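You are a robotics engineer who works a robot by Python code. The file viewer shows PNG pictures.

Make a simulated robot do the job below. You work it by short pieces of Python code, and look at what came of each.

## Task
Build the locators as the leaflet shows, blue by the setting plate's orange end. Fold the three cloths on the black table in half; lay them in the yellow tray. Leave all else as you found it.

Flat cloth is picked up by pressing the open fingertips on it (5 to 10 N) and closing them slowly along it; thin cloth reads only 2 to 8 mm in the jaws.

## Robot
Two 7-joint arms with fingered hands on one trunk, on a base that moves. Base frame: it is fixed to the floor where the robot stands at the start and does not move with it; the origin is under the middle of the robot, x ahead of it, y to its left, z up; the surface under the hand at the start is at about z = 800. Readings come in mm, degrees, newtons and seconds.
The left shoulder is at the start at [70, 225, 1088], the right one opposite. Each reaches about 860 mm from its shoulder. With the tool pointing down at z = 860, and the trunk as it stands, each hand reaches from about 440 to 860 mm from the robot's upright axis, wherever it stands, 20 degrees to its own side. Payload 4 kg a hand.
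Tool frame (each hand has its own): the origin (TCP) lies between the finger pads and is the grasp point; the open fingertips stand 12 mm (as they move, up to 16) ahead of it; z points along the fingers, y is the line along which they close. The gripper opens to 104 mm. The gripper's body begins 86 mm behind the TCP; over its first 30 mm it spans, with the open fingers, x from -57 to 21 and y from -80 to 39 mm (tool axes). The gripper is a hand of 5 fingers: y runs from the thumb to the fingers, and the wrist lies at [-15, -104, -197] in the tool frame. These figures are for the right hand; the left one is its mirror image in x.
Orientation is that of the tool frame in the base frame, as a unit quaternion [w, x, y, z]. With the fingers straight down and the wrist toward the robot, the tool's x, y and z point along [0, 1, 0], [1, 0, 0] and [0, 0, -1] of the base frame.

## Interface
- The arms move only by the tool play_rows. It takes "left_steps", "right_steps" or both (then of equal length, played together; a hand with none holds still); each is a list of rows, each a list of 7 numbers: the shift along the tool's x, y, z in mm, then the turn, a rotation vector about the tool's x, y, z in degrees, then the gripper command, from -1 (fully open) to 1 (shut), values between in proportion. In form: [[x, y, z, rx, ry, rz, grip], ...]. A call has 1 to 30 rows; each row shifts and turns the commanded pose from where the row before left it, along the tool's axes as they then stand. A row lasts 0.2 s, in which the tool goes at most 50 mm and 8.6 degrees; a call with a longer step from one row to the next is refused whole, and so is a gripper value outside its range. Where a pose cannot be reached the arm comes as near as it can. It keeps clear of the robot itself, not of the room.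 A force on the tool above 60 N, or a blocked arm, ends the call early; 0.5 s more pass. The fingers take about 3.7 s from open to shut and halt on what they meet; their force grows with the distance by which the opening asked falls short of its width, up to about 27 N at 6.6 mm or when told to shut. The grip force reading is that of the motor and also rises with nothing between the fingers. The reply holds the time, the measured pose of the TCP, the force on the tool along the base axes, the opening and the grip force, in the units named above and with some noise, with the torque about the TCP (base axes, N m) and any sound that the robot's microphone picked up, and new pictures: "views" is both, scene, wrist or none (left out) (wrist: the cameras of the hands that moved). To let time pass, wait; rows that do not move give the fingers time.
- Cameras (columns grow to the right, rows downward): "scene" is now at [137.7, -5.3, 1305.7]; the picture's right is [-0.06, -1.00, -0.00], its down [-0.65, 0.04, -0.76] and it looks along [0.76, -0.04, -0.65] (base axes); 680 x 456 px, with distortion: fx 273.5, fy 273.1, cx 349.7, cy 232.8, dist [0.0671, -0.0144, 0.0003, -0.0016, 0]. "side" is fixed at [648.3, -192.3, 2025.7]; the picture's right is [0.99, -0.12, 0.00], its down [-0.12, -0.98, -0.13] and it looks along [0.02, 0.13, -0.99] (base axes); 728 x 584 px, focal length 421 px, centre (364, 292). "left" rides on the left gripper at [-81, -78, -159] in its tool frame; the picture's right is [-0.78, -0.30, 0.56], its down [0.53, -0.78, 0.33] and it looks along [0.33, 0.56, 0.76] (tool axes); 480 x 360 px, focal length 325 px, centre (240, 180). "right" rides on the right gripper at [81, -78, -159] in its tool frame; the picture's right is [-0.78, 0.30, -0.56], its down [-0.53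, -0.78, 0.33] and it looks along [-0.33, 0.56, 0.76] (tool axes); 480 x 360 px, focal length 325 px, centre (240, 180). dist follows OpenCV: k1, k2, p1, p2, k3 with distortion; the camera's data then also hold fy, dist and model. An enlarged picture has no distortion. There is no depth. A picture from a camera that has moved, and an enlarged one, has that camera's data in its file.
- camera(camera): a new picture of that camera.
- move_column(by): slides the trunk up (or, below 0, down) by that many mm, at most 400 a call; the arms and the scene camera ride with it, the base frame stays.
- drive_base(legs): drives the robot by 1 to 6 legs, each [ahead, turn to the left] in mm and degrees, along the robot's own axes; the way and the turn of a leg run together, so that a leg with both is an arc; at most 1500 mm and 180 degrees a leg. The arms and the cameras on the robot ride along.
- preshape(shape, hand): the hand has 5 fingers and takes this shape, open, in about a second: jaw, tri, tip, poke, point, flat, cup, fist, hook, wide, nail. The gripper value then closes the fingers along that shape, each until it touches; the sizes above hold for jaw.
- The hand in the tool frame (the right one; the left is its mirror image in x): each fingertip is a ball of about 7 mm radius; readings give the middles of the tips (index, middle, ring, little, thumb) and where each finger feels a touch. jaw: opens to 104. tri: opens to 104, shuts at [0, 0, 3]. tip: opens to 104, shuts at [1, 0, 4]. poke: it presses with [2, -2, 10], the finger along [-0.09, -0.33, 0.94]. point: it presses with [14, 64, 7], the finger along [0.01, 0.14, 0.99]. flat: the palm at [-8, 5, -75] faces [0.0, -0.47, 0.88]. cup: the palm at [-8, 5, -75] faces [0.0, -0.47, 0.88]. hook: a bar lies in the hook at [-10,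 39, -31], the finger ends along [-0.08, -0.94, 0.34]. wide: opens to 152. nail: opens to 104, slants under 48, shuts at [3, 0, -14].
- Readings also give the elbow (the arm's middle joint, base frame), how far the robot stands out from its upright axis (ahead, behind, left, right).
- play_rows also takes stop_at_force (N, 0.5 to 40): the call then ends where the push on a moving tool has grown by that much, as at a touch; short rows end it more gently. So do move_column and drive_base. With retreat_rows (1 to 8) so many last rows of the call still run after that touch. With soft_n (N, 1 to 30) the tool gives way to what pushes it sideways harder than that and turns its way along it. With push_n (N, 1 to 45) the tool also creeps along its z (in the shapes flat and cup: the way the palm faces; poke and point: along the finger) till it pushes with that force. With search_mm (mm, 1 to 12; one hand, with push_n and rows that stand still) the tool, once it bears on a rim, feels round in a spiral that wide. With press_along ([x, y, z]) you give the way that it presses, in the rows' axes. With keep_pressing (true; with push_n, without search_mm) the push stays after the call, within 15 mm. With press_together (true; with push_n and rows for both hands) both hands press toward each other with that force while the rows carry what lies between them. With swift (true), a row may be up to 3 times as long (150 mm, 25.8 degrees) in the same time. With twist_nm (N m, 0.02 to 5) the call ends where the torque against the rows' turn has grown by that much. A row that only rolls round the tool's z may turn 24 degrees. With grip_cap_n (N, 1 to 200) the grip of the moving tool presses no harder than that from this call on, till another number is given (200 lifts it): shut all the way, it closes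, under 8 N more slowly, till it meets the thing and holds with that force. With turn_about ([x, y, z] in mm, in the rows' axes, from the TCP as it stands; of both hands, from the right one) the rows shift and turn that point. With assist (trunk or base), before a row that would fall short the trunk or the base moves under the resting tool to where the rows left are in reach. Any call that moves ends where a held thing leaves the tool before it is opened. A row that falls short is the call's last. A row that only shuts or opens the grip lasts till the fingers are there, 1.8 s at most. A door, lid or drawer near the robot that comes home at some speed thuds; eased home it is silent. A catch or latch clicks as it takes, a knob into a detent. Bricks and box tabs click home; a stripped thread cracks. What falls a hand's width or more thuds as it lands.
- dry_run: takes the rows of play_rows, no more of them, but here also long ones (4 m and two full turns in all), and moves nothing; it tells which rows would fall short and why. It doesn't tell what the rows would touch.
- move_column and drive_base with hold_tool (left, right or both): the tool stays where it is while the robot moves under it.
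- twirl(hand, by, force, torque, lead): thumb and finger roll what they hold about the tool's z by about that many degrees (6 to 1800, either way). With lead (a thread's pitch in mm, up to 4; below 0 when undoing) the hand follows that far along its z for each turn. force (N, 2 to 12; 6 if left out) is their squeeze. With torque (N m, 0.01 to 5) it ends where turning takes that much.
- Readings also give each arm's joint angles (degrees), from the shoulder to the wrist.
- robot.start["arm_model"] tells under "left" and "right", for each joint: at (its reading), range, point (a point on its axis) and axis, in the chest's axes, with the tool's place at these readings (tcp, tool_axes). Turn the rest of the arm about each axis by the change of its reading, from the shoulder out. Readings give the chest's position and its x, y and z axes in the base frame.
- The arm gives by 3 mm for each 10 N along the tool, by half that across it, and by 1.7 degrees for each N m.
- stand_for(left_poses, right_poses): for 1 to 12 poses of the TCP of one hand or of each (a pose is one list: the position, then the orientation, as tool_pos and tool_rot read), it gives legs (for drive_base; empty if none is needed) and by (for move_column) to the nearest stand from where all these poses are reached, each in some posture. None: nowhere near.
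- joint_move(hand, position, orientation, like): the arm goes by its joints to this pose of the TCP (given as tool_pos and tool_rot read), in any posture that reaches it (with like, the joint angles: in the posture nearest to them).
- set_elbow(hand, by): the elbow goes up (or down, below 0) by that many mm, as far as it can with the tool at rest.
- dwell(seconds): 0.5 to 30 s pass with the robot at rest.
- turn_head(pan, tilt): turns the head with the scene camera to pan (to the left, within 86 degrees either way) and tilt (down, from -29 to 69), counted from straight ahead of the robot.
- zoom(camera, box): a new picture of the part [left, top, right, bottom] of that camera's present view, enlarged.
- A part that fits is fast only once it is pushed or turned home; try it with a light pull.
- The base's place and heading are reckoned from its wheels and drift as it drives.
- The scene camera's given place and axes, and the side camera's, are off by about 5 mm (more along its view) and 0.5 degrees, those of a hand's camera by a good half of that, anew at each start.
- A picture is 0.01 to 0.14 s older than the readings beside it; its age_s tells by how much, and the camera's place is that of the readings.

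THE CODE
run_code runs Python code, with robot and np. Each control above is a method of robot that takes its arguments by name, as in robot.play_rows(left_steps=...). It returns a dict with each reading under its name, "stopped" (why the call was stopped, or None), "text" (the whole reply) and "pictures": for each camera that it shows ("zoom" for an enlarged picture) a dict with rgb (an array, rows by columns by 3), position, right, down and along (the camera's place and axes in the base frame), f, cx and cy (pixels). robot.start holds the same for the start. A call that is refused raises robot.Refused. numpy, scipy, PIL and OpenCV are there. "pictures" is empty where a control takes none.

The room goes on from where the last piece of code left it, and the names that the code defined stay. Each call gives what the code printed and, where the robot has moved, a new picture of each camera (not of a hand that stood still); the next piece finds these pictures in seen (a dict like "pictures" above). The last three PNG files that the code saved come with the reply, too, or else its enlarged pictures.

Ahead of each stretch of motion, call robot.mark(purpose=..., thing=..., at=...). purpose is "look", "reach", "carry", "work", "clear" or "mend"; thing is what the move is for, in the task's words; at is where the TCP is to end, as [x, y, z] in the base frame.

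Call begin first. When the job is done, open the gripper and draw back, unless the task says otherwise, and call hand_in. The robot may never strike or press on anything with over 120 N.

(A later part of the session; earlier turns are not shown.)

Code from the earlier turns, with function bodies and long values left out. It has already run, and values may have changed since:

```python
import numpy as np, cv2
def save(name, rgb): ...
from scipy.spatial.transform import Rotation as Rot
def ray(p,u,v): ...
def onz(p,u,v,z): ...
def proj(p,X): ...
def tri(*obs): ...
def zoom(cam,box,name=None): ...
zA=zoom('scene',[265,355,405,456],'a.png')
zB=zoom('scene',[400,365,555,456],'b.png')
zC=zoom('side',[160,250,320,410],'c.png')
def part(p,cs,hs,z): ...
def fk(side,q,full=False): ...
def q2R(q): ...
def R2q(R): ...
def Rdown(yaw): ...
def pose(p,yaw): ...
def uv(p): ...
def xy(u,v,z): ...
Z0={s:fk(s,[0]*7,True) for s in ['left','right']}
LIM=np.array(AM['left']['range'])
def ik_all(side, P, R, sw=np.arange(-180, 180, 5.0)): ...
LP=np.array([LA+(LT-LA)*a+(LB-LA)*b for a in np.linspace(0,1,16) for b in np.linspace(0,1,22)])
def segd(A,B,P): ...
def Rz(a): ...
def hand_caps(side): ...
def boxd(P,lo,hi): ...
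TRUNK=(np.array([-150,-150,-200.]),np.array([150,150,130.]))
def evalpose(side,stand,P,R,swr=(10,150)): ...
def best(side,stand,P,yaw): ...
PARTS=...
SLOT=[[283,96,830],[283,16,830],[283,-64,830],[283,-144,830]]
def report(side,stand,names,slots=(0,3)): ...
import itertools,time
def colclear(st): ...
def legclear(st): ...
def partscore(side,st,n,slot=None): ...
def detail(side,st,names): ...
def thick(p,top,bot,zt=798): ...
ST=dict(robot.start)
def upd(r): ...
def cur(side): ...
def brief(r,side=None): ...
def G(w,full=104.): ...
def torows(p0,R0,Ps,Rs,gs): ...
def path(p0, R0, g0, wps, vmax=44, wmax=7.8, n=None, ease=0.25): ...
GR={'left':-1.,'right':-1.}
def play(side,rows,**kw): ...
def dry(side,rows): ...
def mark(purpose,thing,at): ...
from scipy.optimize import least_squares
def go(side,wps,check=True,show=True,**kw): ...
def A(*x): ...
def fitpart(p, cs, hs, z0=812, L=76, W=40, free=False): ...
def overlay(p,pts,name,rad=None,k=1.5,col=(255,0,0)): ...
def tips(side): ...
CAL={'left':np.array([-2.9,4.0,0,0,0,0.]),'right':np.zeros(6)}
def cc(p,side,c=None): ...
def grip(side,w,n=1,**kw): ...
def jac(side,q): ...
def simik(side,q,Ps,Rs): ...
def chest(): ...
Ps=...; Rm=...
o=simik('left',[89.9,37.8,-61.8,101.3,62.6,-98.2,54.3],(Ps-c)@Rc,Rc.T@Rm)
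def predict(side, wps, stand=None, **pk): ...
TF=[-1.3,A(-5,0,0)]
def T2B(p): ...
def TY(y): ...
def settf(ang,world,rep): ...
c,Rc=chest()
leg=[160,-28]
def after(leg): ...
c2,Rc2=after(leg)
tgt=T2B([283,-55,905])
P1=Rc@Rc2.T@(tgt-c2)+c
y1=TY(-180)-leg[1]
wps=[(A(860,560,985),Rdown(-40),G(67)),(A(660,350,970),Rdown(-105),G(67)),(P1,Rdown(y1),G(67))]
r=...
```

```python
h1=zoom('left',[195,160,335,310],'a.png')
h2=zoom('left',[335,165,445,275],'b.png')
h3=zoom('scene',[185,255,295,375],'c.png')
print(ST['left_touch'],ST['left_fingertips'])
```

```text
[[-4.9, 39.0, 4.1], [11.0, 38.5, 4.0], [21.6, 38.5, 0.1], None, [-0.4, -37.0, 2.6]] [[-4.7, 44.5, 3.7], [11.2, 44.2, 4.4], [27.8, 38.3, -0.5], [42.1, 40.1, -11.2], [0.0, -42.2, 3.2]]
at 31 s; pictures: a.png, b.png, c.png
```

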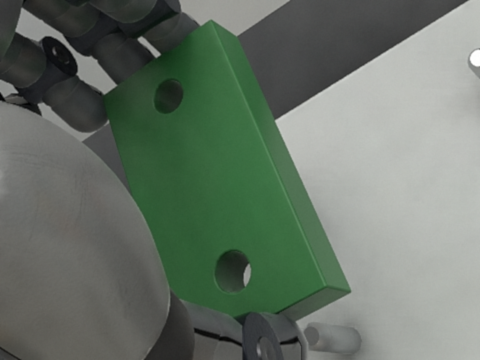

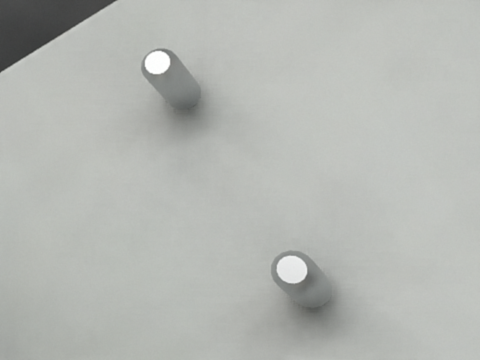

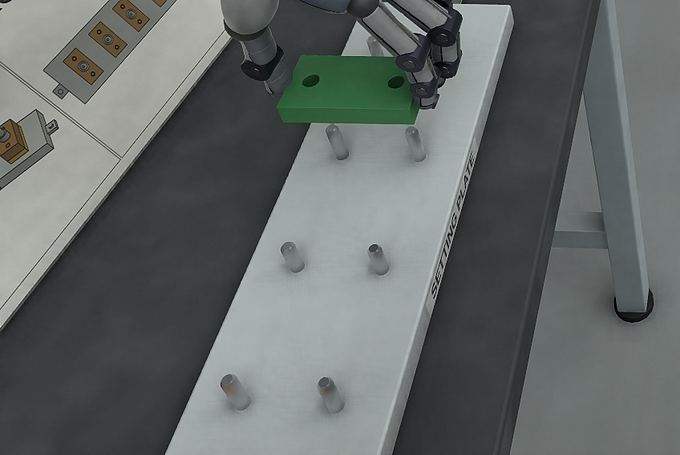

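```python
from scipy.ndimage import map_coordinates, gaussian_filter
def circ(c,r,n=24):
    t=np.linspace(0,2*np.pi,n,endpoint=False)
    return np.array(c,float)+r*np.stack([np.cos(t),np.sin(t),0*t],1), np.stack([-np.sin(t),np.cos(t),0*t],1)
def line(a,b,n,m=0.06):
    a,b=np.array(a,float),np.array(b,float);t=np.linspace(m,1-m,n)[:,None]
    return a+(b-a)*t,np.tile((b-a)/np.linalg.norm(b-a),(n,1))
def partmodel(th,camlocal,block=False,L=76,W=40,rh=4.6,rc=7.2):
    E=[circ([-25,0,0],rh),circ([25,0,0],rh)]
    if block:E.append(circ([0,0,0],rc))
    l,w=L/2,W/2; C=[(-l,-w),(l,-w),(l,w),(-l,w)]; N=[(0,-1),(1,0),(0,1),(-1,0)]
    for i in range(4):
        a,b=C[i],C[(i+1)%4]; n=20 if i%2==0 else 12
        E.append(line([*a,0],[*b,0],n))
        if th and np.dot(N[i],camlocal[:2]-np.array(a))>25: E.append(line([*a,-th],[*b,-th],n))
    return np.vstack([e[0] for e in E]),np.vstack([e[1] for e in E])
def edgefind(p,X,T,r,img=None):
    im=img; u=proj(p,X); t=proj(p,X+0.1*T)-u; t/=np.linalg.norm(t,axis=1)[:,None]; n=np.stack([-t[:,1],t[:,0]],1)
    s=np.arange(-r,r+0.01,0.25); acc=0
    for o in (-1.5,0,1.5):
        xy_=u[:,None]+n[:,None]*s[None,:,None]+o*t[:,None]
        acc=acc+np.stack([map_coordinates(im[...,c],[xy_[...,1],xy_[...,0]],order=1,mode='nearest') for c in range(3)],-1)
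    g=np.linalg.norm(np.gradient(acc/3,axis=1),axis=-1)*4; gw=g*np.exp(-0.5*(s/(0.7*r))**2)
    i=gw.argmax(1); H,Wd=im.shape[:2]
    ok=(g[np.arange(len(u)),i]>1.2)&(i>0)&(i<len(s)-1)&(u[:,0]>3)&(u[:,0]<Wd-4)&(u[:,1]>3)&(u[:,1]<H-4)
    return u+n*s[i][:,None],n,ok
def edgefit(views,modelf,x0,prior=None,rs=(6,4,3,2.5)):
    # modelf(x,p)->(X,T) in base frame
    x=np.array(x0,float); ims=[gaussian_filter(np.sqrt(p['rgb'].astype(float))*16,(1,1,0)) for p in views]
    for r in rs:
        F=[edgefind(p,*modelf(x,p),r,im) for p,im in zip(views,ims)]
        def res(y):
            o=[(((proj(p,modelf(y,p)[0])-q)*n).sum(1))[ok] for p,(q,n,ok) in zip(views,F)]
            if prior is not None:o.append(prior(y))
            return np.concatenate(o)
        s=least_squares(res,x,loss='cauchy',f_scale=0.6); x=s.x
    return x,(float(np.median(np.abs(s.fun))),int((np.abs(s.fun)<1).sum()),len(s.fun))
def Rxyz(x): return Rz(x[3])@Rot.from_rotvec([x[4],x[5],0],degrees=True).as_matrix()
def fit_part(views,x0,th,block=False,tiltw=0.3,name='a.png',rs=(6,4,3,2.5)):
    x0=np.array(list(x0[:4])+[0,0,4.7,th],float); R0=Rxyz(x0)
    def mf(x,p):
        X,T=partmodel(x[7],R0.T@(p['position']-x0[:3]),block,rh=x[6]); R=Rxyz(x); return X@R.T+x[:3],T@R.T
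    x,q=edgefit(views,mf,x0,prior=lambda y:np.array([y[4]*tiltw,y[5]*tiltw,(y[7]-th)*0.3]),rs=rs)
    if name: overlay(views[0],mf(x,views[0])[0],name,k=2,rad=0.12)
    return x,q
H1=cc(h1,'left');H2=cc(h2,'left')
x0,e=fitpart(H1,[(105,95),(213,19),(327,287)],[(233,271),(168.5,96)],z0=905);print(x0,e)
xg,q=fit_part([H1],x0,13,tiltw=0.01); print(xg,q)
p,R=cur('left'); print('in tool',R.T@(xg[:3]-p), 'normal in tool',R.T@Rxyz(xg)[:,2],'axis in tool',R.T@Rxyz(xg)[:,0])
h4=zoom('left',[380,75,480,150],'b.png');h5=zoom('left',[195,270,315,360],'c.png')
```

```text
[ 251.16 -118.59  903.    164.7 ] 1.8036957061144676
[ 251.25 -118.67  903.75  165.18   -0.55   -0.1     4.79   13.57] (0.21547344036121654, 125, 135)
in tool [2.55 1.54 1.96] normal in tool [ 0.01 -0.   -1.  ] axis in tool [ 0.01  1.   -0.  ]
at 31 s; pictures: a.png, b.png, c.png
```

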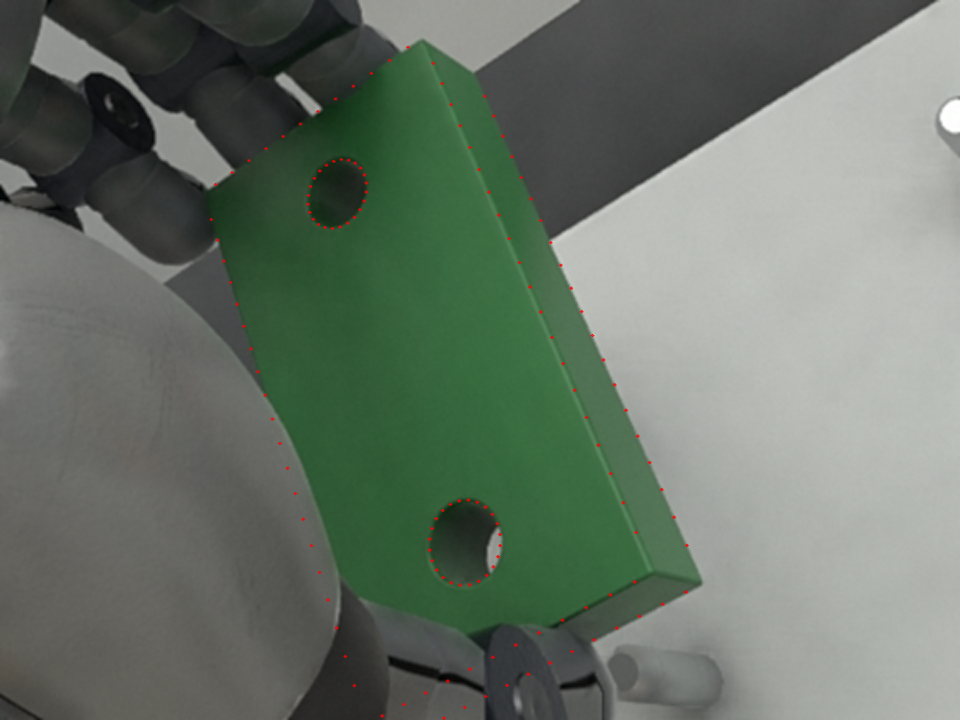

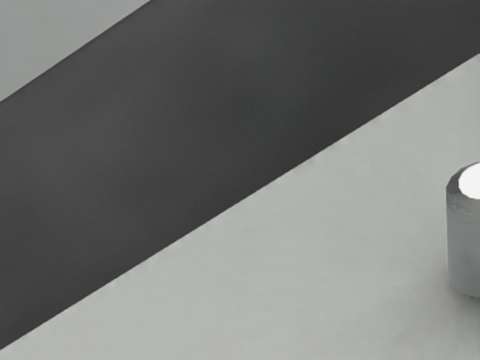

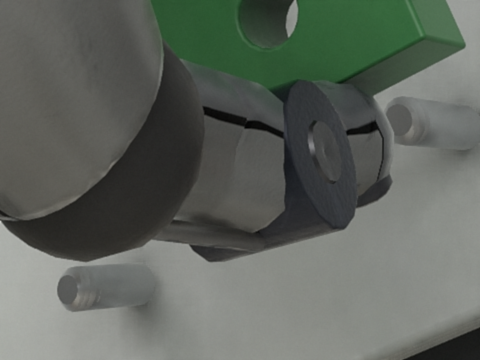

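```python
h6=zoom('scene',[185,312,275,372],'a.png')
h7=zoom('scene',[205,262,295,322],'b.png')
h8=zoom('scene',[175,355,265,420],'c.png')
```

```text
at 31 s; pictures: a.png, b.png, c.png
```

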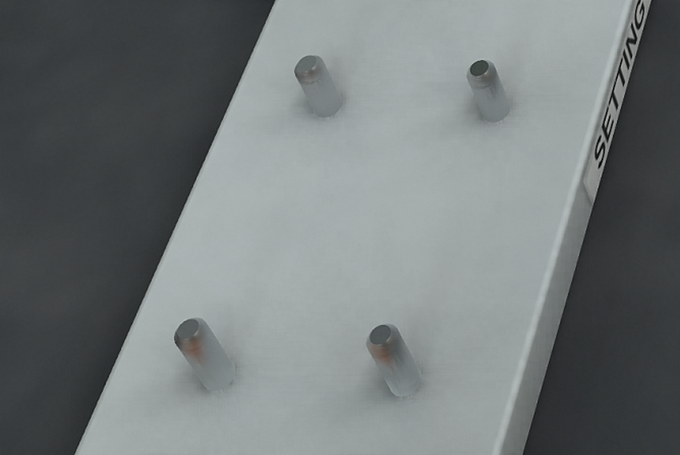

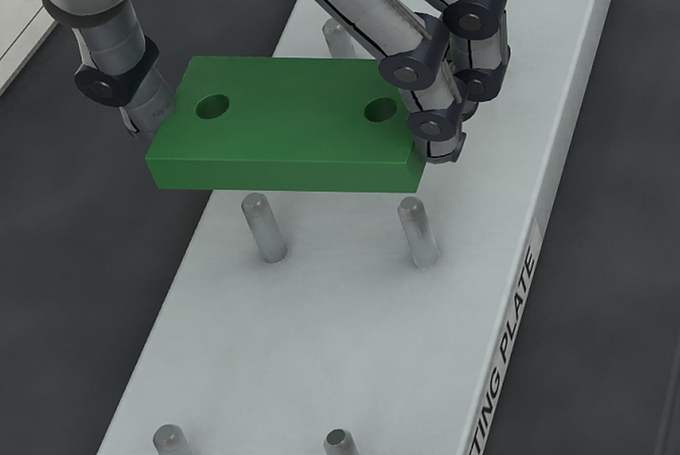

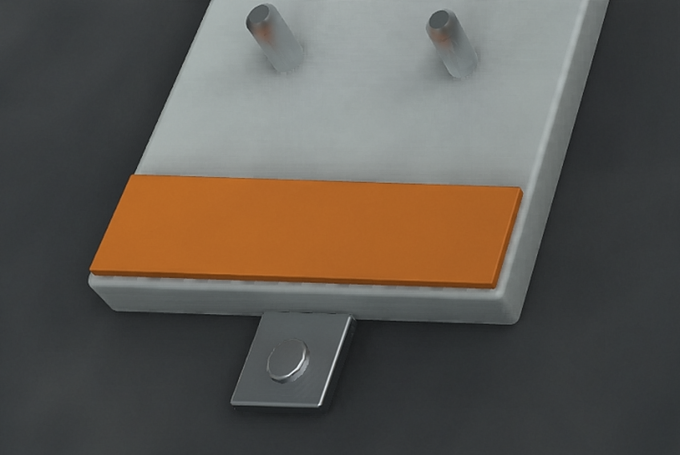

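```python
CAL['left']=np.array([-2.9,4.0,-2.5,0,0,0.])
H1,H2,H4,H5=[cc(h,'left') for h in (h1,h2,h4,h5)]
views={'side':[(zC,0,1,365,133),(zC,0,-1,301,127),(zC,1,1,351,236),(zC,1,-1,287,229),(zC,2,1,334,339),(zC,2,-1,268,332),(zC,3,1,319,445),(zC,3,-1,253.5,438)],
'sc0':[(zA,0,1,287.5,120),(zA,0,-1,248.5,289),(zA,1,1,524,166),(zA,1,-1,507,344),(zB,2,1,130,190),(zB,2,-1,137,369),(zB,3,1,377,240),(zB,3,-1,411,428)],
'sc2':[(h6,0,1,188,327.5),(h6,0,-1,380,333.5),(h6,1,1,307.5,63),(h6,1,-1,479,68),(h7,2,1,253,200),(h7,2,-1,409,203.5),(h7,1,1,166,433),(h7,1,-1,336,437)],
'hand':[(H2,1,-1,157.5,62.5),(H2,1,1,291.5,269),(H4,0,-1,476,181),(H5,2,1,400,120),(H5,3,1,67,290)]}
bases={'sc2':[(h7,2,1,273,252),(h7,2,-1,425,257),(h6,0,1,219,377),(h6,0,-1,406,384),(h6,1,1,327,104),(h6,1,-1,494,110)]}
names=list(views)
def dow(k,s,hs,pitch=80): return A(25*s,(1.5-k)*pitch,hs[k])
def resb(x):
    hs=x[:4];pitch=x[4];o=[]
    for i,n in enumerate(names):
        y=x[5+6*i:11+6*i];R=Rxyz(y)
        for p,k,s,u,v in views[n]: o+=list(proj(p,R@dow(k,s,hs,pitch)+y[:3])-[u,v])
        for p,k,s,u,v in bases.get(n,[]): o+=list(0.4*(proj(p,R@dow(k,s,[0]*4,pitch)+y[:3])-[u,v]))
        o+=[y[4]/0.5,y[5]/0.5]
    return np.array(o)
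x0=[24,21,27,23,80]+[270,-87,820,-13,0,0]*4
s=least_squares(resb,x0); print(s.x[:5]); print(s.x[5:].reshape(-1,6)); print(np.abs(s.fun).max(),s.fun.round(1))
xg,q=fit_part([H1],xg,14,tiltw=0.01,name=None); print(xg,q)
p,R=cur('left'); print('in tool',R.T@(xg[:3]-p))
xs,q=fit_part([h7],fitpart(h7,[(191,57),(146,157),(406,163)],[(212.5,106),(381,109)],z0=905)[0],14,tiltw=1,name='a.png'); print(xs,q)
for i in (2,3):
    y=s.x[5+6*i:11+6*i]; print(names[i],Rxyz(y)@dow(2,0,s.x[:4],s.x[4])+y[:3],y[3])
```

```text
[26.16 21.74 27.71 24.16 79.79]
[[270.06 -87.55 820.48 -13.24  -0.1    0.05]
 [269.2  -86.75 820.   -13.05  -0.17   0.2 ]
 [264.5  -86.96 817.66 -14.59   0.23  -0.01]
 [267.9  -92.4  820.18 -14.98  -0.17  -0.06]]
1.2593769609985885 [-0.2  0.3 -0.  -0.5  0.2 -0.1  0.1 -0.1 -0.6  0.3  0.4  0.2  0.   0.   0.1 -0.2 -0.2  0.1 -0.3 -1.  -0.1 -0.5  0.4  1.2  0.6  0.6 -0.5  0.1 -0.2  0.7  0.7
 -0.8 -0.6 -0.3 -0.3  0.4  0.   0.2  0.1  0.3 -0.5  0.3  0.   0.3 -0.3 -0.4 -0.2  0.2 -0.5 -0.6  0.2  0.3  0.7  0.5  0.7  0.1  0.3 -0.9 -0.  -1.3  0.4  0.3
  0.9 -0.2  0.5 -0.  -1.2  0.3 -0.3 -0.6  0.7  0.3  0.  -0.6  0.4  0.6 -0.3 -0.1]
[ 252.84 -118.18  905.82  165.3    -0.55    0.16    4.76   13.55] (0.2275729176312738, 125, 133)
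in tool [ 1.67  0.13 -0.11]
[ 250.6  -113.79  902.96  165.95   -0.31   -0.14    4.69   13.34] (0.043903051881161496, 135, 143)
sc2 [ 254.41 -125.68  845.21] -14.594211478389376
hand [ 257.59 -130.86  848.01] -14.975698495004826
at 31 s; pictures: a.png
```

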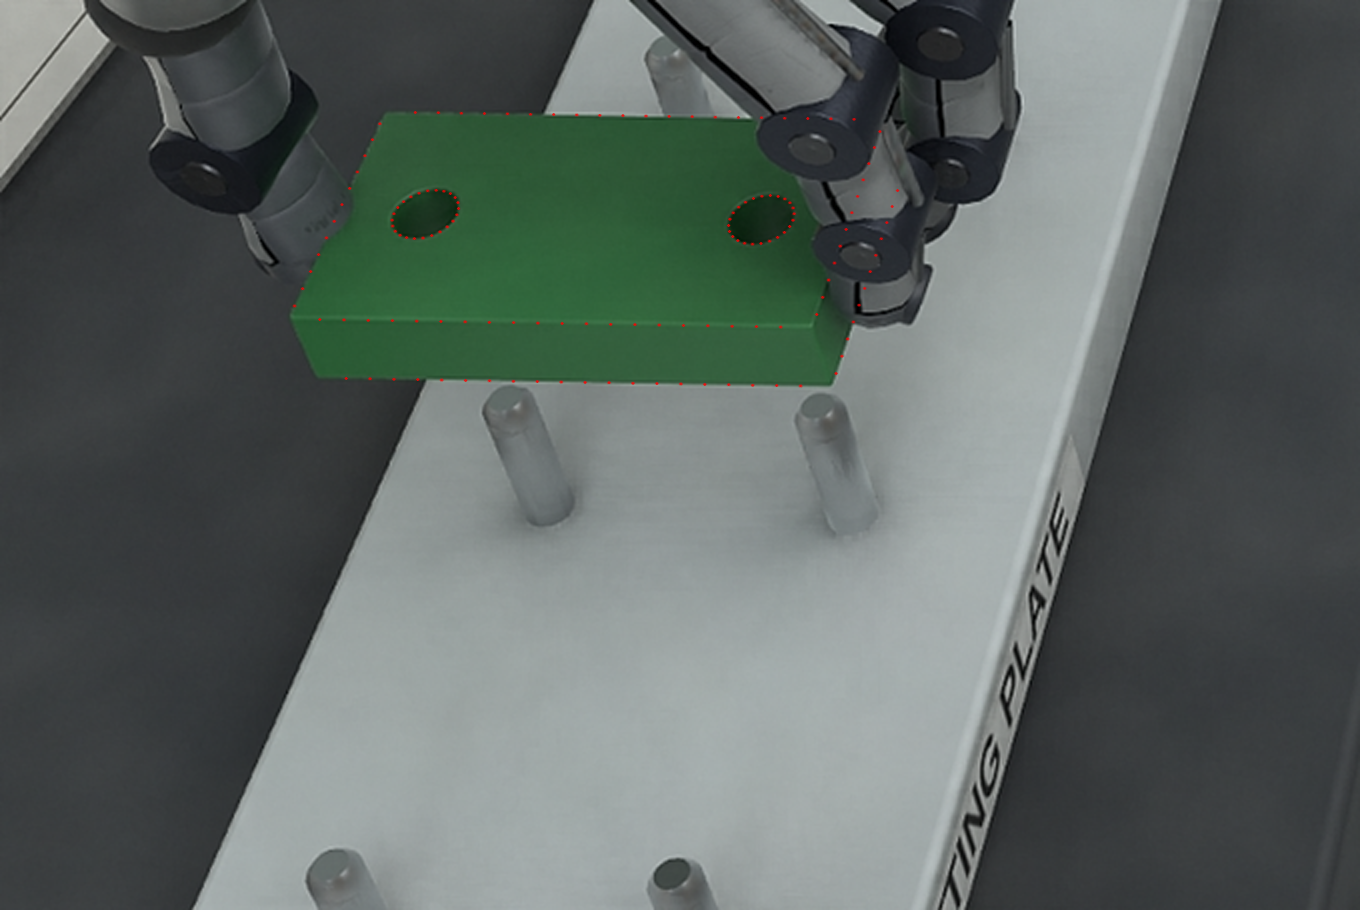

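```python
HS=[26,22,28,24]; TH={'blue':12,'red':8,'green':14,'yellow':10}
p,R=cur('left'); Pt=p+A(4.4,-12.4,0); Pt[2]=866; Rt=Rz(-0.35)@R
mark('carry','green shim',[Pt[0],Pt[1],834])
r=go('left',[(Pt,Rt,G(67))],vmax=14)
h1=zoom('left',[195,160,335,320],'a.png')
h2=zoom('left',[320,120,470,240],'b.png')
h7=zoom('scene',[195,262,295,332],'c.png')
```

```text
4 rows
stopped: None t 32.1
left [ 257.9 -129.2  866. ] yaw 164.2 z [-0. -0. -1.] F [-1.4, -2.2, -3.3] w 70.4 f 15.2 q [69.3, 43.3, -71.6, 72.1, 110.0, -77.1, -74.3] el [521.0, 91.0, 1075.0]
at 32 s; pictures: scene, left, side, a.png, b.png, c.png
```

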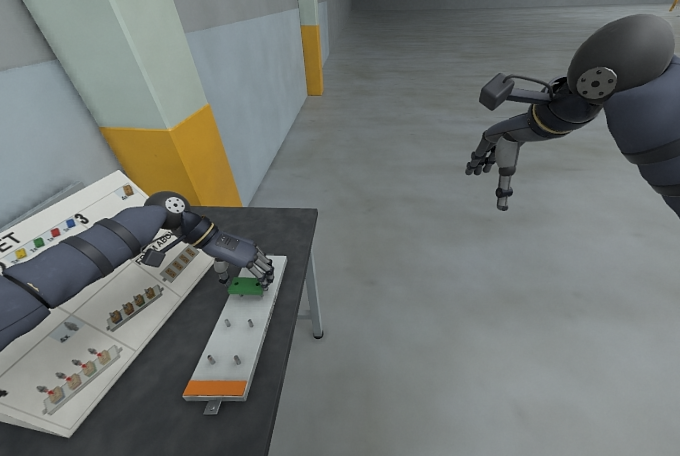

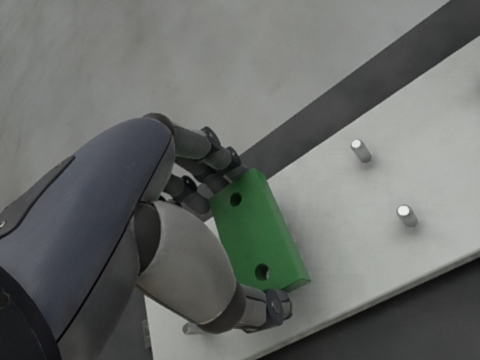

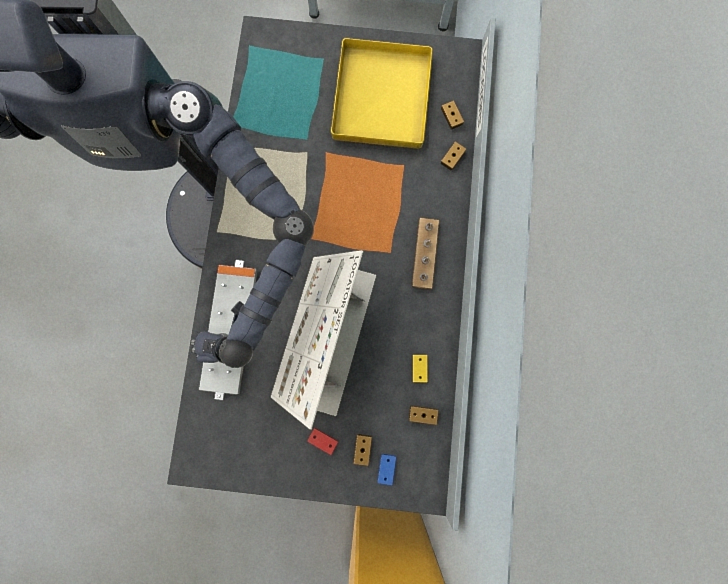

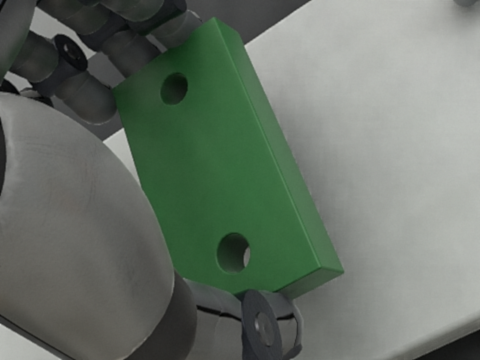

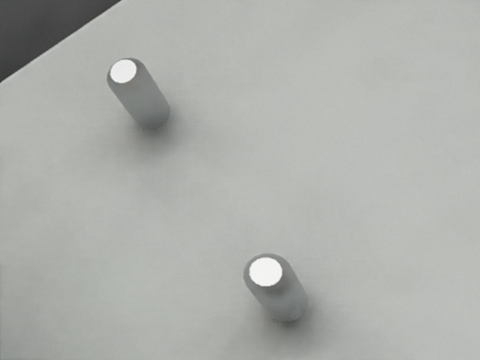

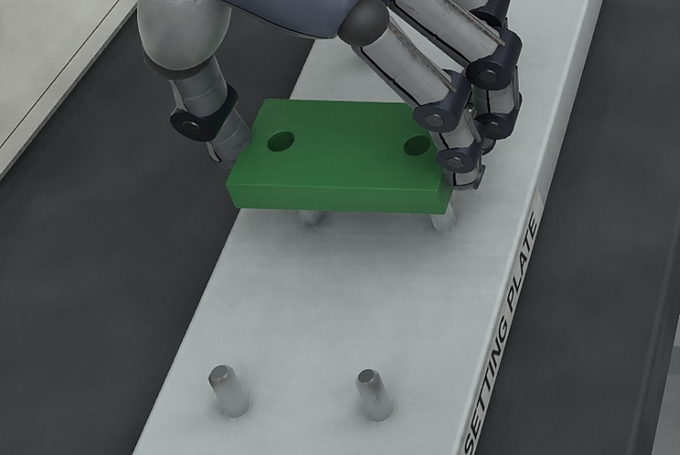

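```python
def fit_plate(obs,x0,tw=2.0,zfix=None):
    def res(y):
        R=Rxyz(y);o=[]
        for p,k,s,u,v in obs:o+=list(proj(p,R@dow(k,s,HS)+y[:3])-[u,v])
        return np.array(o+[y[4]*tw,y[5]*tw]+([(y[2]-zfix)*1.0] if zfix else []))
    s=least_squares(res,list(x0[:4])+[0,0]); return s.x,np.abs(s.fun).max()
def slot(y,k,z=None):
    P=Rxyz(y)@dow(k,0,HS)+y[:3]; return P
H1,H2=cc(h1,'left'),cc(h2,'left')
p,R=cur('left')
xg2,q=fit_part([H1],list(p+R@A(1.67,0.13,-0.11))+[165],14,tiltw=0.3,name=None); print('hand part',xg2,q,R.T@(xg2[:3]-p))
y,e=fit_plate([(H2,1,-1,123.5,70.5),(H2,1,1,265.5,271.5)],[268,-92,820,-15],zfix=820.2); print(y,e,slot(y,2))
yall,e=fit_plate([(H2,1,-1,123.5,70.5),(H2,1,1,265.5,271.5)]+views['hand'],[268,-92,820,-15]); print(yall,e,slot(yall,2))
xs,q=fit_part([h7],fitpart(h7,[(264,99),(226,183),(440,188)],[(280.5,141),(417,145)],z0=865)[0],14,tiltw=1,name=None); print('scene part',xs,q)
ys,e=fit_plate(views['sc2'],[264,-87,818,-14.6]); print(ys,e,slot(ys,2), proj(h7,Rxyz(ys)@dow(1,1,HS)+ys[:3]),proj(h7,Rxyz(ys)@dow(1,-1,HS)+ys[:3]))
```

```text
hand part [ 255.91 -131.37  863.71  163.98   -2.01   -1.13    4.77   14.51] (0.2768762501789236, 112, 137) [2.63 1.32 2.29]
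[267.86 -92.31 820.32 -15.3    0.02   0.04] 0.12111419805444257 [ 257.32 -130.91  848.31]
[267.67 -92.45 819.72 -14.94  -0.23   0.16] 1.3474184634220876 [ 257.46 -131.01  847.88]
scene part [ 255.64 -128.72  859.9   165.61   -1.88    0.72    4.73   13.79] (0.24812116102747622, 133, 147)
[264.83 -88.03 815.92 -14.61   0.41   0.12] 0.8249449599019929 [ 254.74 -126.94  843.63] [219.44 372.36] [365.69 376.4 ]
at 32 s; pictures: none, as the robot has not moved
```

```python
print({k:v for k,v in h1.items() if k!='rgb'})
x0,e=fitpart(H1,[(112,89),(215,16),(320,268)],[(233.5,252.5),(174,88.5)],z0=865);print(x0,e)
xg2,q=fit_part([H1],x0,14,tiltw=0.3,name='a.png'); print('hand part',xg2,q,R.T@(xg2[:3]-p))
xs,q=fit_part([h7],xs,14,tiltw=0.3,name='b.png'); print('scene part',xs,q)
print(ST['left_touch'],ST['left_fingertips'],R)
```

```text
{'position': array([ 354.8,  -72.4, 1025.7]), 'right': array([ 0.5 ,  0.67, -0.56]), 'down': array([ 0.6 , -0.73, -0.33]), 'along': array([-0.62, -0.17, -0.76]), 'f': 732.0, 'cx': 183.8, 'cy': 45.0, 'age_s': 0.047}
[ 257.02 -130.56  865.31  164.07] 1.0507621356548213
hand part [ 257.45 -130.18  866.35  164.6    -1.08    0.49    4.76   12.99] (0.25754376873054136, 115, 136) [ 1.07  0.16 -0.35]
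scene part [ 255.8  -129.23  859.33  165.69   -1.86    0.81    4.73   13.84] (0.24372778449379284, 134, 147)
[[-5.8, 38.9, 3.8], [11.4, 39.1, 4.3], None, None, [-0.4, -37.0, 3.3]] [[-6.0, 44.6, 4.3], [11.2, 44.2, 4.4], [27.8, 38.3, -0.5], [42.1, 40.1, -11.2], [0.0, -42.2, 3.2]] [[-0.27 -0.96 -0.  ]
 [-0.96  0.27 -0.  ]
 [ 0.   -0.   -1.  ]]
at 32 s; pictures: a.png, b.png
```

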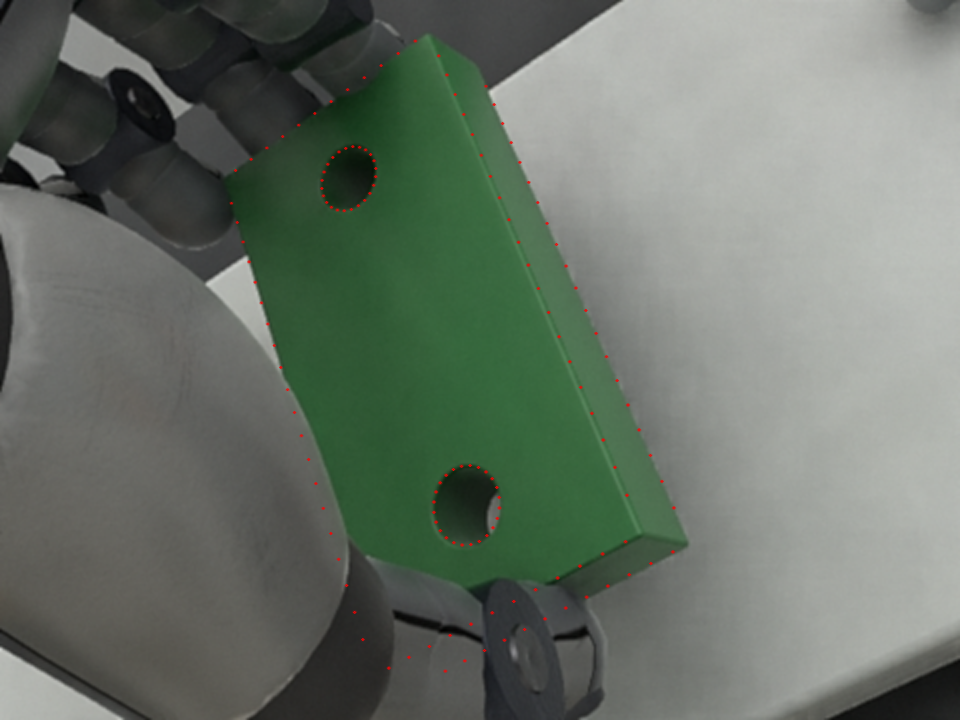

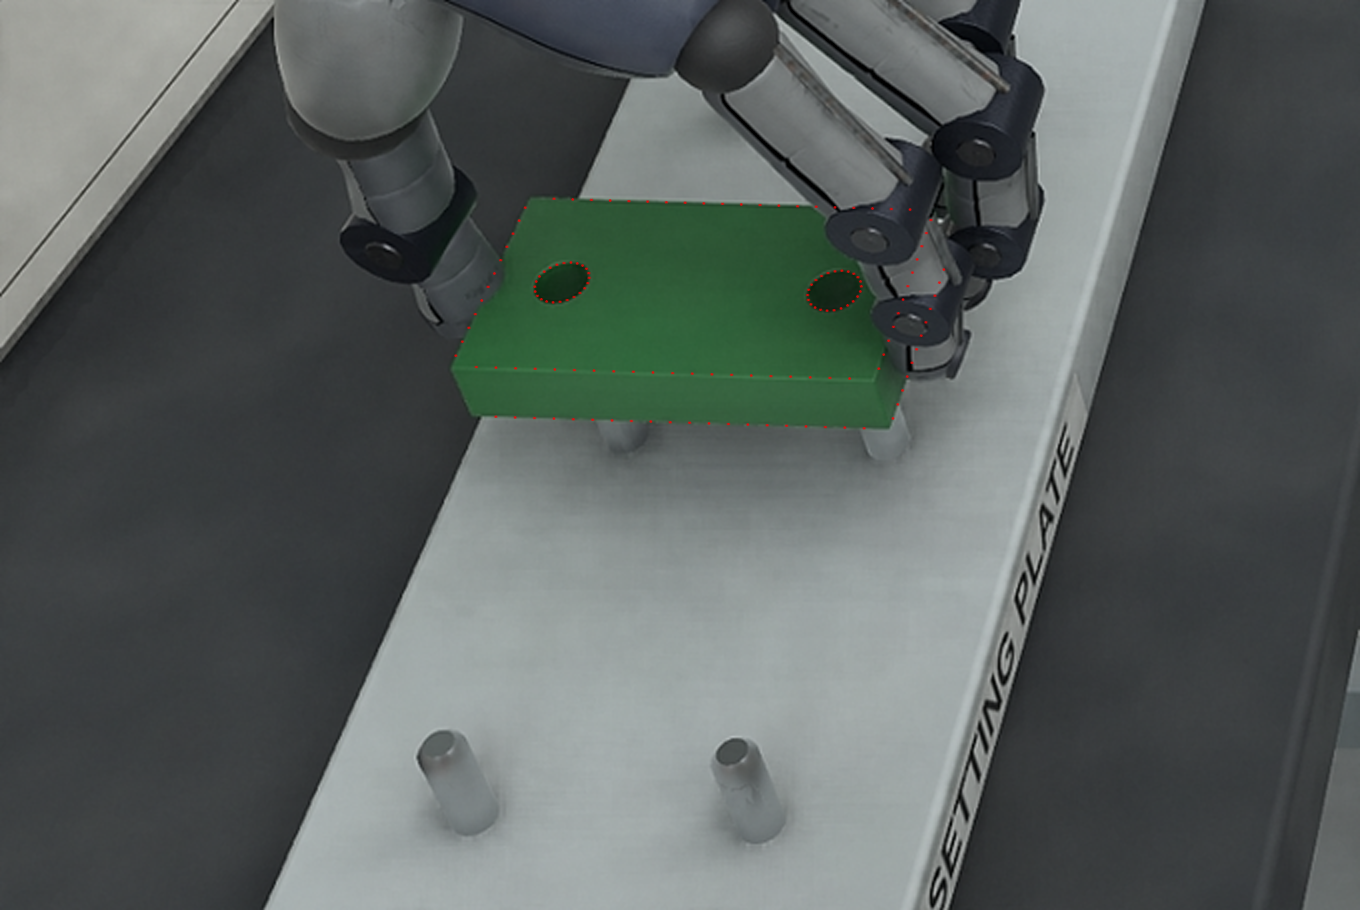

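```python
p,R=cur('left'); Pt=p+A(-0.2,-0.5,0); Rt=Rz(0.2)@R
mark('work','green shim',[Pt[0],Pt[1],833])
r=go('left',[(Pt+A(0,0,-2),Rt,G(67)),(A(Pt[0],Pt[1],831),Rt,G(67))],vmax=4,stop_at_force=9)
print(r['text'][:200]); print(ST['left_touch'])
h1=zoom('left',[195,160,335,320],'a.png'); h7=zoom('scene',[195,262,295,332],'b.png')
```

```text
10 rows
stopped: None t 34.6
left [ 256.7 -129.4  833. ] yaw 164.8 z [-0. -0. -1.] F [-3.8, -1.7, 2.5] w 71.3 f 12.8 q [66.0, 42.1, -71.6, 70.0, 108.8, -74.5, -76.6] el [516.0, 93.0, 1059.0]
time_s: 34.6
left_tool_pos: [256.7, -129.4, 833.0]
left_tool_rot: [-0.002, -0.607, 0.794, 0.0]
left_wrist_force: [-3.8, -1.7, 2.5]
left_ft_torque: [0.21, -0.44, -0.26]
left_gripper_width: 71.3
left_fi
[[-6.0, 38.3, 3.7], [11.4, 39.0, 3.8], None, None, [0.1, -37.8, 3.3]]
at 35 s; pictures: scene, left, side, a.png, b.png
```

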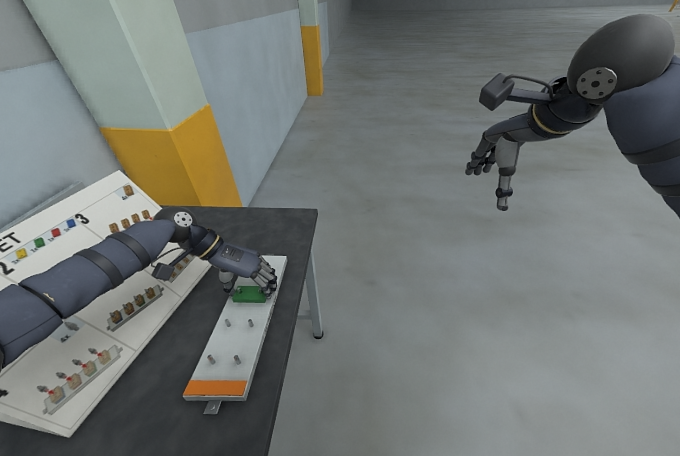

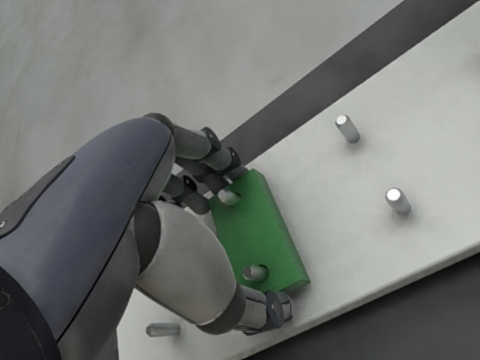

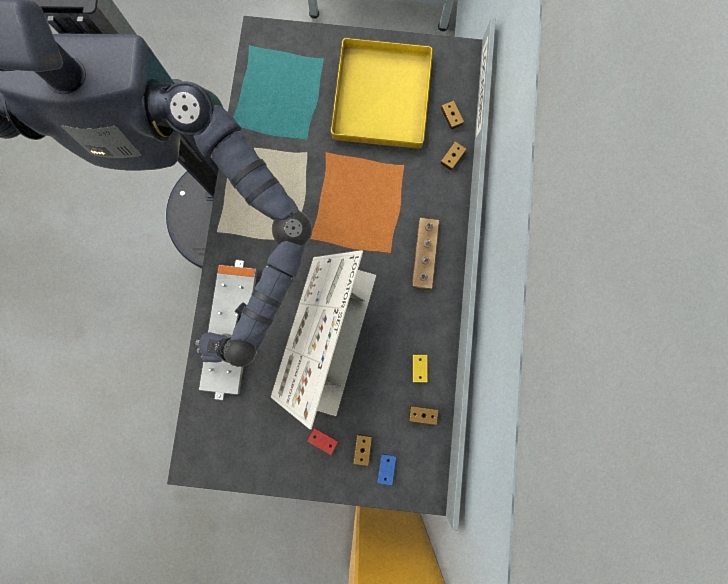

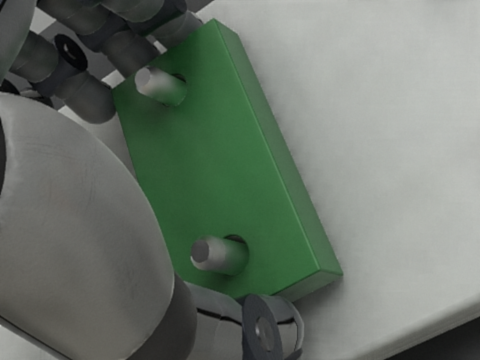

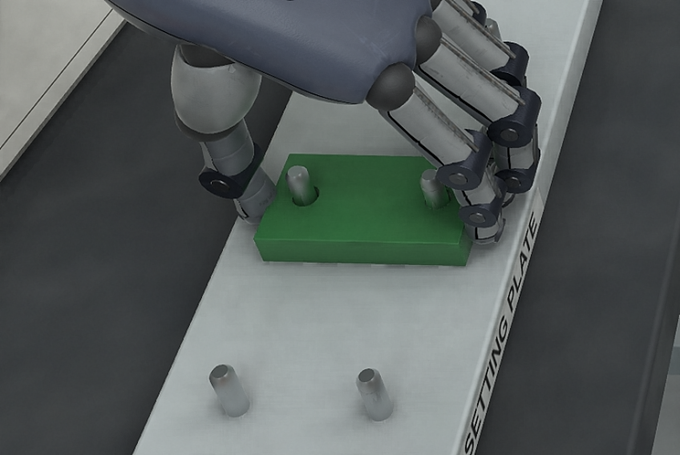

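```python
r=play('left',[[0,0,0,0,0,0,G(63)]]*5,push_n=16); brief(r,'left'); print(r['text'][:160], [k for k in r if 'sound' in k])
r=play('left',[[0,0,-2,0,0,0,G(63)]]*2+[[0,0,0,0,0,0,G(63)]]*2,stop_at_force=22); brief(r,'left')
h1=zoom('left',[195,160,335,320],'a.png'); h7=zoom('scene',[195,262,295,332],'b.png')
```

```text
stopped: None t 36.4
left [ 256.5 -129.7  831.4] yaw 164.8 z [-0.01 -0.01 -1.  ] F [-0.7, 0.5, 13.8] w 67.1 f 17.6 q [65.5, 41.9, -71.2, 69.4, 108.9, -74.3, -77.4] el [515.0, 93.0, 1057.0]
time_s: 36.4
left_tool_pos: [256.5, -129.7, 831.4]
left_tool_rot: [-0.006, -0.607, 0.794, 0.0]
left_wrist_force: [-0.7, 0.5, 13.8]
left_mean force: [-1.0, 0.13, []
stopped: None t 37.6
left [ 256.5 -129.9  831.6] yaw 164.9 z [-0.01 -0.   -1.  ] F [-1.1, -0.8, 7.7] w 67.1 f 16.8 q [65.5, 41.9, -71.0, 69.6, 108.8, -74.5, -77.1] el [515.0, 93.0, 1057.0]
at 38 s; pictures: scene, left, side, a.png, b.png
```

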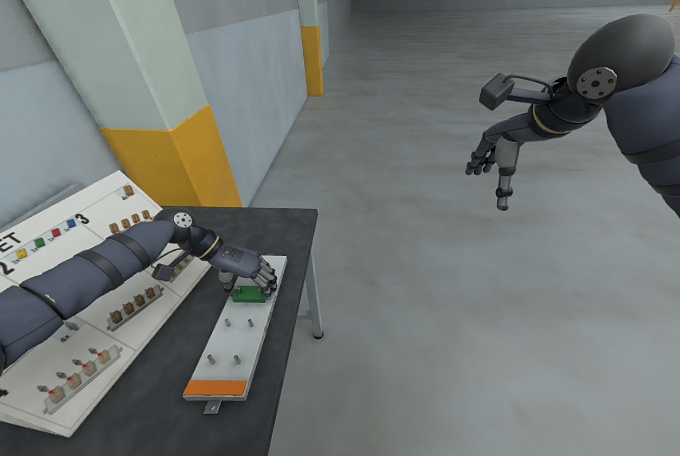

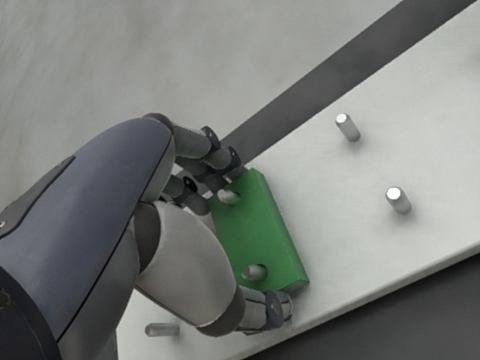

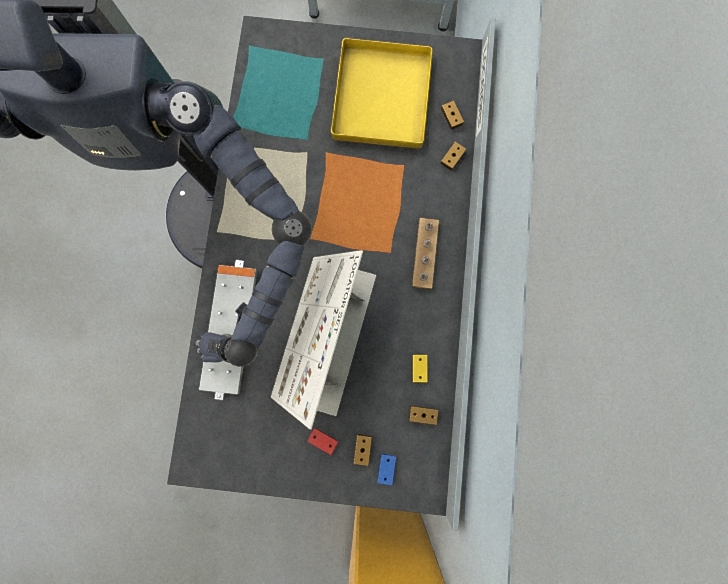

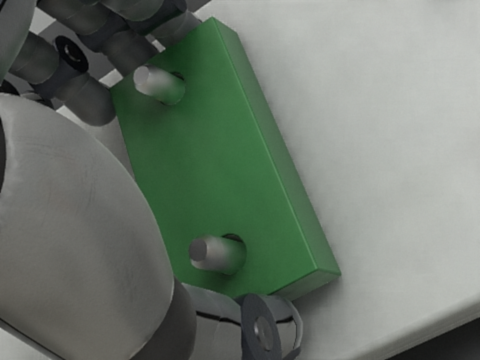

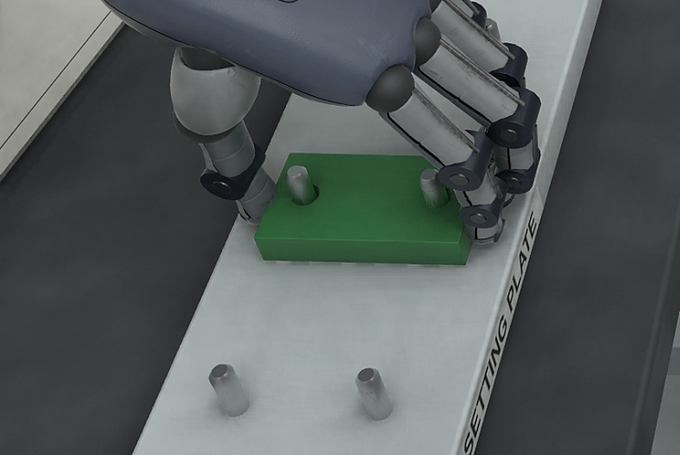

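```python
def simseq(side,stand,q0,legs,verbose=False):
    u0,v0,h,zc=stand; Rb=Rz(h); c=A(u0,v0,zc); L=(LP-c)@Rb
    P,R=fk(side,q0); p=Rb@P+c; R=Rb@R; q=np.array(q0,float); S=Z0[side][2][1]; out=[]
    for name,wps in legs:
        rows,Ps,Rm=path(p,R,0,[(A(*w[:3]),Rdown(w[3]),0) for w in wps],vmax=46,wmax=8)
        Pc=(Ps-c)@Rb;Rc=Rb.T@Rm; o=simik(side,q,Pc,Rc); cl=[]
        for (qq,E,W,e),P_,R_ in zip(o,Pc,Rc):
            hc=min(segd(P_+R_@a,P_+R_@b,L)[0]-rr for a,b,rr in hand_caps(side))
            t=np.linspace(0,1,5)[:,None]
            sf=min(boxd(E*(1-t)+W*t,*TRUNK).min()-48,min(boxd(P_+R_@a,*TRUNK)-rr for a,b,rr in hand_caps(side)))
            cl.append([hc,min(segd(E,W,L)[0]-48,segd(S,E,L)[0]-58),sf,np.minimum(qq-LIM[:,0],LIM[:,1]-qq).min(),-e])
        cl=np.array(cl).min(0); q=o[-1][0]; p,R=Ps[-1],Rm[-1]; out.append(cl)
        if verbose: print('%-10s'%name,len(rows),cl.round(),q.round())
    return np.array(out)
def seqR(yplace=90,b2='L'):
    via=[(600,-400,920,35),(380,-300,910,70)]
    L=[('to blue',[(740,-380,1000,0),(773,-363,812,-3)]),('blue',[(760,-370,880,0)]+via+[(283,-50,900,90),(283,96,880,90),(283,96,832,90)]),
       ('to red',[(283,80,900,90),(330,-250,910,80),(560,-350,880,67),(587,-308,812,67)]),('red',[(570,-335,880,67),(350,-280,900,80),(283,16,890,90),(283,16,832,90)]),
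       ('to yel',[(283,0,900,90),(380,-300,920,70),(650,-420,930,25),(820,-300,900,10),(840,-80,870,5),(840,-80,812,5)]),
       ('yel',[(840,-80,870,5),(820,-300,900,10),(650,-420,930,25),(380,-300,910,70),(283,-144,890,yplace),(283,-144,832,yplace)])]
    return L
qR=ST['right_joint angles']
t0=time.time();res=[]
for st in itertools.product([60,100,140],[-130,-60,10,80],[15,30,45,60],[1300,1390,1435]):
    if legclear(st)<30 or colclear(st)<30: continue
    if best('right',st,PARTS['yellow'][0],5.3)[0]<20: continue
    o=simseq('right',st,qR,seqR()); m=o.min(0)
    res.append((min(m[1],m[2]+20,m[3]*3,m[4]*10+100),st,m.round()))
res.sort(key=lambda x:-x[0])
for x in res[:12]: print(x)
print(time.time()-t0)
o=simseq('right',res[0][1],qR,seqR(),True)
```

```text
(np.float64(31.301934818120117), (140, 80, 30, 1435), array([38., 31., 91., 11., -0.]))
(np.float64(3.0), (100, -130, 45, 1435), array([38., 50., 59.,  1., -5.]))
(np.float64(3.0), (140, -60, 30, 1435), array([38., 55., 59.,  1., -9.]))
(np.float64(1.6551893292632514), (140, -130, 30, 1390), array([38.,  2., 33.,  6., -0.]))
(np.float64(-7.1305681684135), (100, 10, 30, 1390), array([ 38.,  46., -27.,   1.,  -7.]))
(np.float64(-116.2702734219356), (100, -130, 30, 1390), array([ 38.,  28.,  30.,   1., -22.]))
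(np.float64(-511.303534939021), (100, -60, 45, 1435), array([ 38., -31., -41.,   1., -61.]))
(np.float64(-516.6154418851224), (60, 10, 45, 1390), array([ 38.,  43., -22.,   1., -62.]))
(np.float64(-595.170805394119), (140, -60, 15, 1390), array([ 38.,  33.,  18.,   1., -70.]))
(np.float64(-655.6245267137065), (140, 80, 15, 1300), array([ 38., -44., -43.,   1., -76.]))
(np.float64(-700.5479746054596), (140, -130, 15, 1300), array([ 38., -28., -48.,   1., -80.]))
(np.float64(-754.7163907374079), (100, -130, 30, 1300), array([ 38.,  16., -45.,   1., -85.]))
29.03870153427124
to blue    26 [ 82.  70. 255.  13.  -0.] [  28.   58. -111.   31.   76.   17.   60.]
blue       28 [ 69.  89. 101.  11.  -0.] [  19.   40. -110.  107.  149.   42. -114.]
to red     21 [47. 98. 91. 12. -0.] [  17.   68. -108.   52.   44.   48.   20.]
red        21 [ 38. 127. 117.  22.  -0.] [  10.   51. -105.  109.  134.   35. -108.]
to yel     34 [ 80.  31. 116.  20.  -0.] [ 36.  46. -82.  48.  20. -18.  83.]
yel        30 [ 74.  44. 197.  31.  -0.] [  -3.   66. -103.  101.   89.   33.  -69.]
at 38 s; pictures: none, as the robot has not moved
```

```python
via=[(600,-400,920,35),(380,-300,910,70)]
def seqA():
    return [('to blue',[(740,-380,1000,0),(773,-363,812,-3)]),('blue',[(760,-370,880,0)]+via+[(283,-50,900,90),(283,96,880,90),(283,96,832,90)]),
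       ('to red',[(283,80,900,90),(330,-250,910,80),(560,-350,880,67),(587,-308,812,67)]),('red',[(570,-335,880,67),(350,-280,900,80),(283,16,890,90),(283,16,832,90)]),
       ('s3',[(283,0,900,90),(283,-144,890,90),(283,-144,832,90)])]
t0=time.time();res=[]
for st in itertools.product([-50,0,50,100],[-200,-130,-60,10],[15,30,45,60],[1200,1300,1390]):
    if legclear(st)<30 or colclear(st)<30: continue
    if min(best('right',st,PARTS['blue'][0],-3)[0],best('right',st,SLOT[3],90)[0],best('right',st,SLOT[0],90)[0])<20: continue
    o=simseq('right',st,qR,seqA()); m=o.min(0)
    fw=[]
    for d in (0,50,100,150,200,250):
        s2=(st[0]+d*np.cos(np.radians(st[2])),st[1]+d*np.sin(np.radians(st[2])),st[2],st[3])
        fw.append(int(best('right',s2,PARTS['yellow'][0],5.3)[0]) if s2[0]<175 else -999)
    res.append((min(m[1],m[2]+20,m[3]*3,m[4]*10+100),st,m.round(),fw))
res.sort(key=lambda x:-x[0])
for x in res[:25]: print(int(x[0]),*x[1:])
print(time.time()-t0)
```

```text
44 (50, -130, 15, 1390) [ 38. 110.  57.  15.  -0.] [-99, -99, 19, -999, -999, -999]
36 (100, -130, 15, 1390) [ 38. 122.  39.  12.  -0.] [-99, 7, -999, -999, -999, -999]
26 (0, -200, 15, 1300) [ 38. 121.  15.   9.  -0.] [-99, -99, -99, 34, -999, -999]
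24 (-50, -200, 30, 1300) [ 38. 117.  30.   8.  -0.] [-99, -99, -11, 34, 55, 72]
20 (0, -130, 15, 1300) [ 38. 113.   3.   7.  -0.] [-99, -99, 9, 40, -999, -999]
19 (-50, -200, 15, 1200) [ 38. 120.  52.   7.  -0.] [-99, -99, -99, 8, 39, -999]
16 (0, -60, 15, 1300) [38. 98. -1.  6. -0.] [-99, -99, 17, 40, -999, -999]
11 (-50, -130, 15, 1200) [ 38. 111.  35.   4.  -0.] [-99, -99, -24, 16, 40, -999]
5 (0, -200, 30, 1300) [ 38. 116.  -8.   2.  -0.] [-99, -99, 36, 59, 72, -999]
3 (0, -200, 30, 1390) [ 38. 114.  80.   1.  -0.] [-99, -99, -99, 49, 69, -999]
3 (50, -130, 15, 1300) [ 38. 124. -10.   1.  -3.] [-99, 7, 41, -999, -999, -999]
3 (50, 10, 30, 1390) [38. 81. 51.  1. -0.] [-99, 35, 52, -999, -999, -999]
-7 (100, 10, 30, 1390) [ 38. 100. -27.   1.  -7.] [39, 54, -999, -999, -999, -999]
-57 (-50, -200, 60, 1390) [ 38.  90.  91.   1. -16.] [-99, -99, -2, 30, 42, 49]
-116 (100, -130, 30, 1390) [ 38.  92.  37.   1. -22.] [27, 55, -999, -999, -999, -999]
-253 (0, -200, 45, 1300) [ 38. 125. -10.   1. -35.] [-13, 32, 51, 60, 69, -999]
-312 (50, -60, 15, 1390) [ 38.  93.  57.   1. -41.] [-99, -99, 34, -999, -999, -999]
-325 (0, -130, 45, 1300) [ 38. 115.  -8.   1. -43.] [11, 34, 47, 58, 65, -999]
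-370 (100, -130, 15, 1300) [ 38.  99. -29.   1. -47.] [3, 41, -999, -999, -999, -999]
-401 (50, -130, 30, 1300) [ 38. 100. -10.   1. -50.] [14, 44, 60, -999, -999, -999]
-458 (50, 10, 30, 1300) [ 38. 102.  -6.   1. -56.] [23, 37, 52, -999, -999, -999]
-659 (100, -130, 30, 1300) [ 38.  16. -45.   1. -76.] [46, 65, -999, -999, -999, -999]
-680 (100, -60, 30, 1300) [ 38.  51. -42.   1. -78.] [48, 59, -999, -999, -999, -999]
-723 (0, -130, 30, 1390) [ 38. 102.  80.   1. -82.] [-99, -99, 26, 53, 66, -999]
-905 (0, -200, 60, 1390) [  38.   93.   80.    1. -101.] [-99, 27, 46, 57, 63, 67]
15.188847303390503
at 38 s; pictures: none, as the robot has not moved
```

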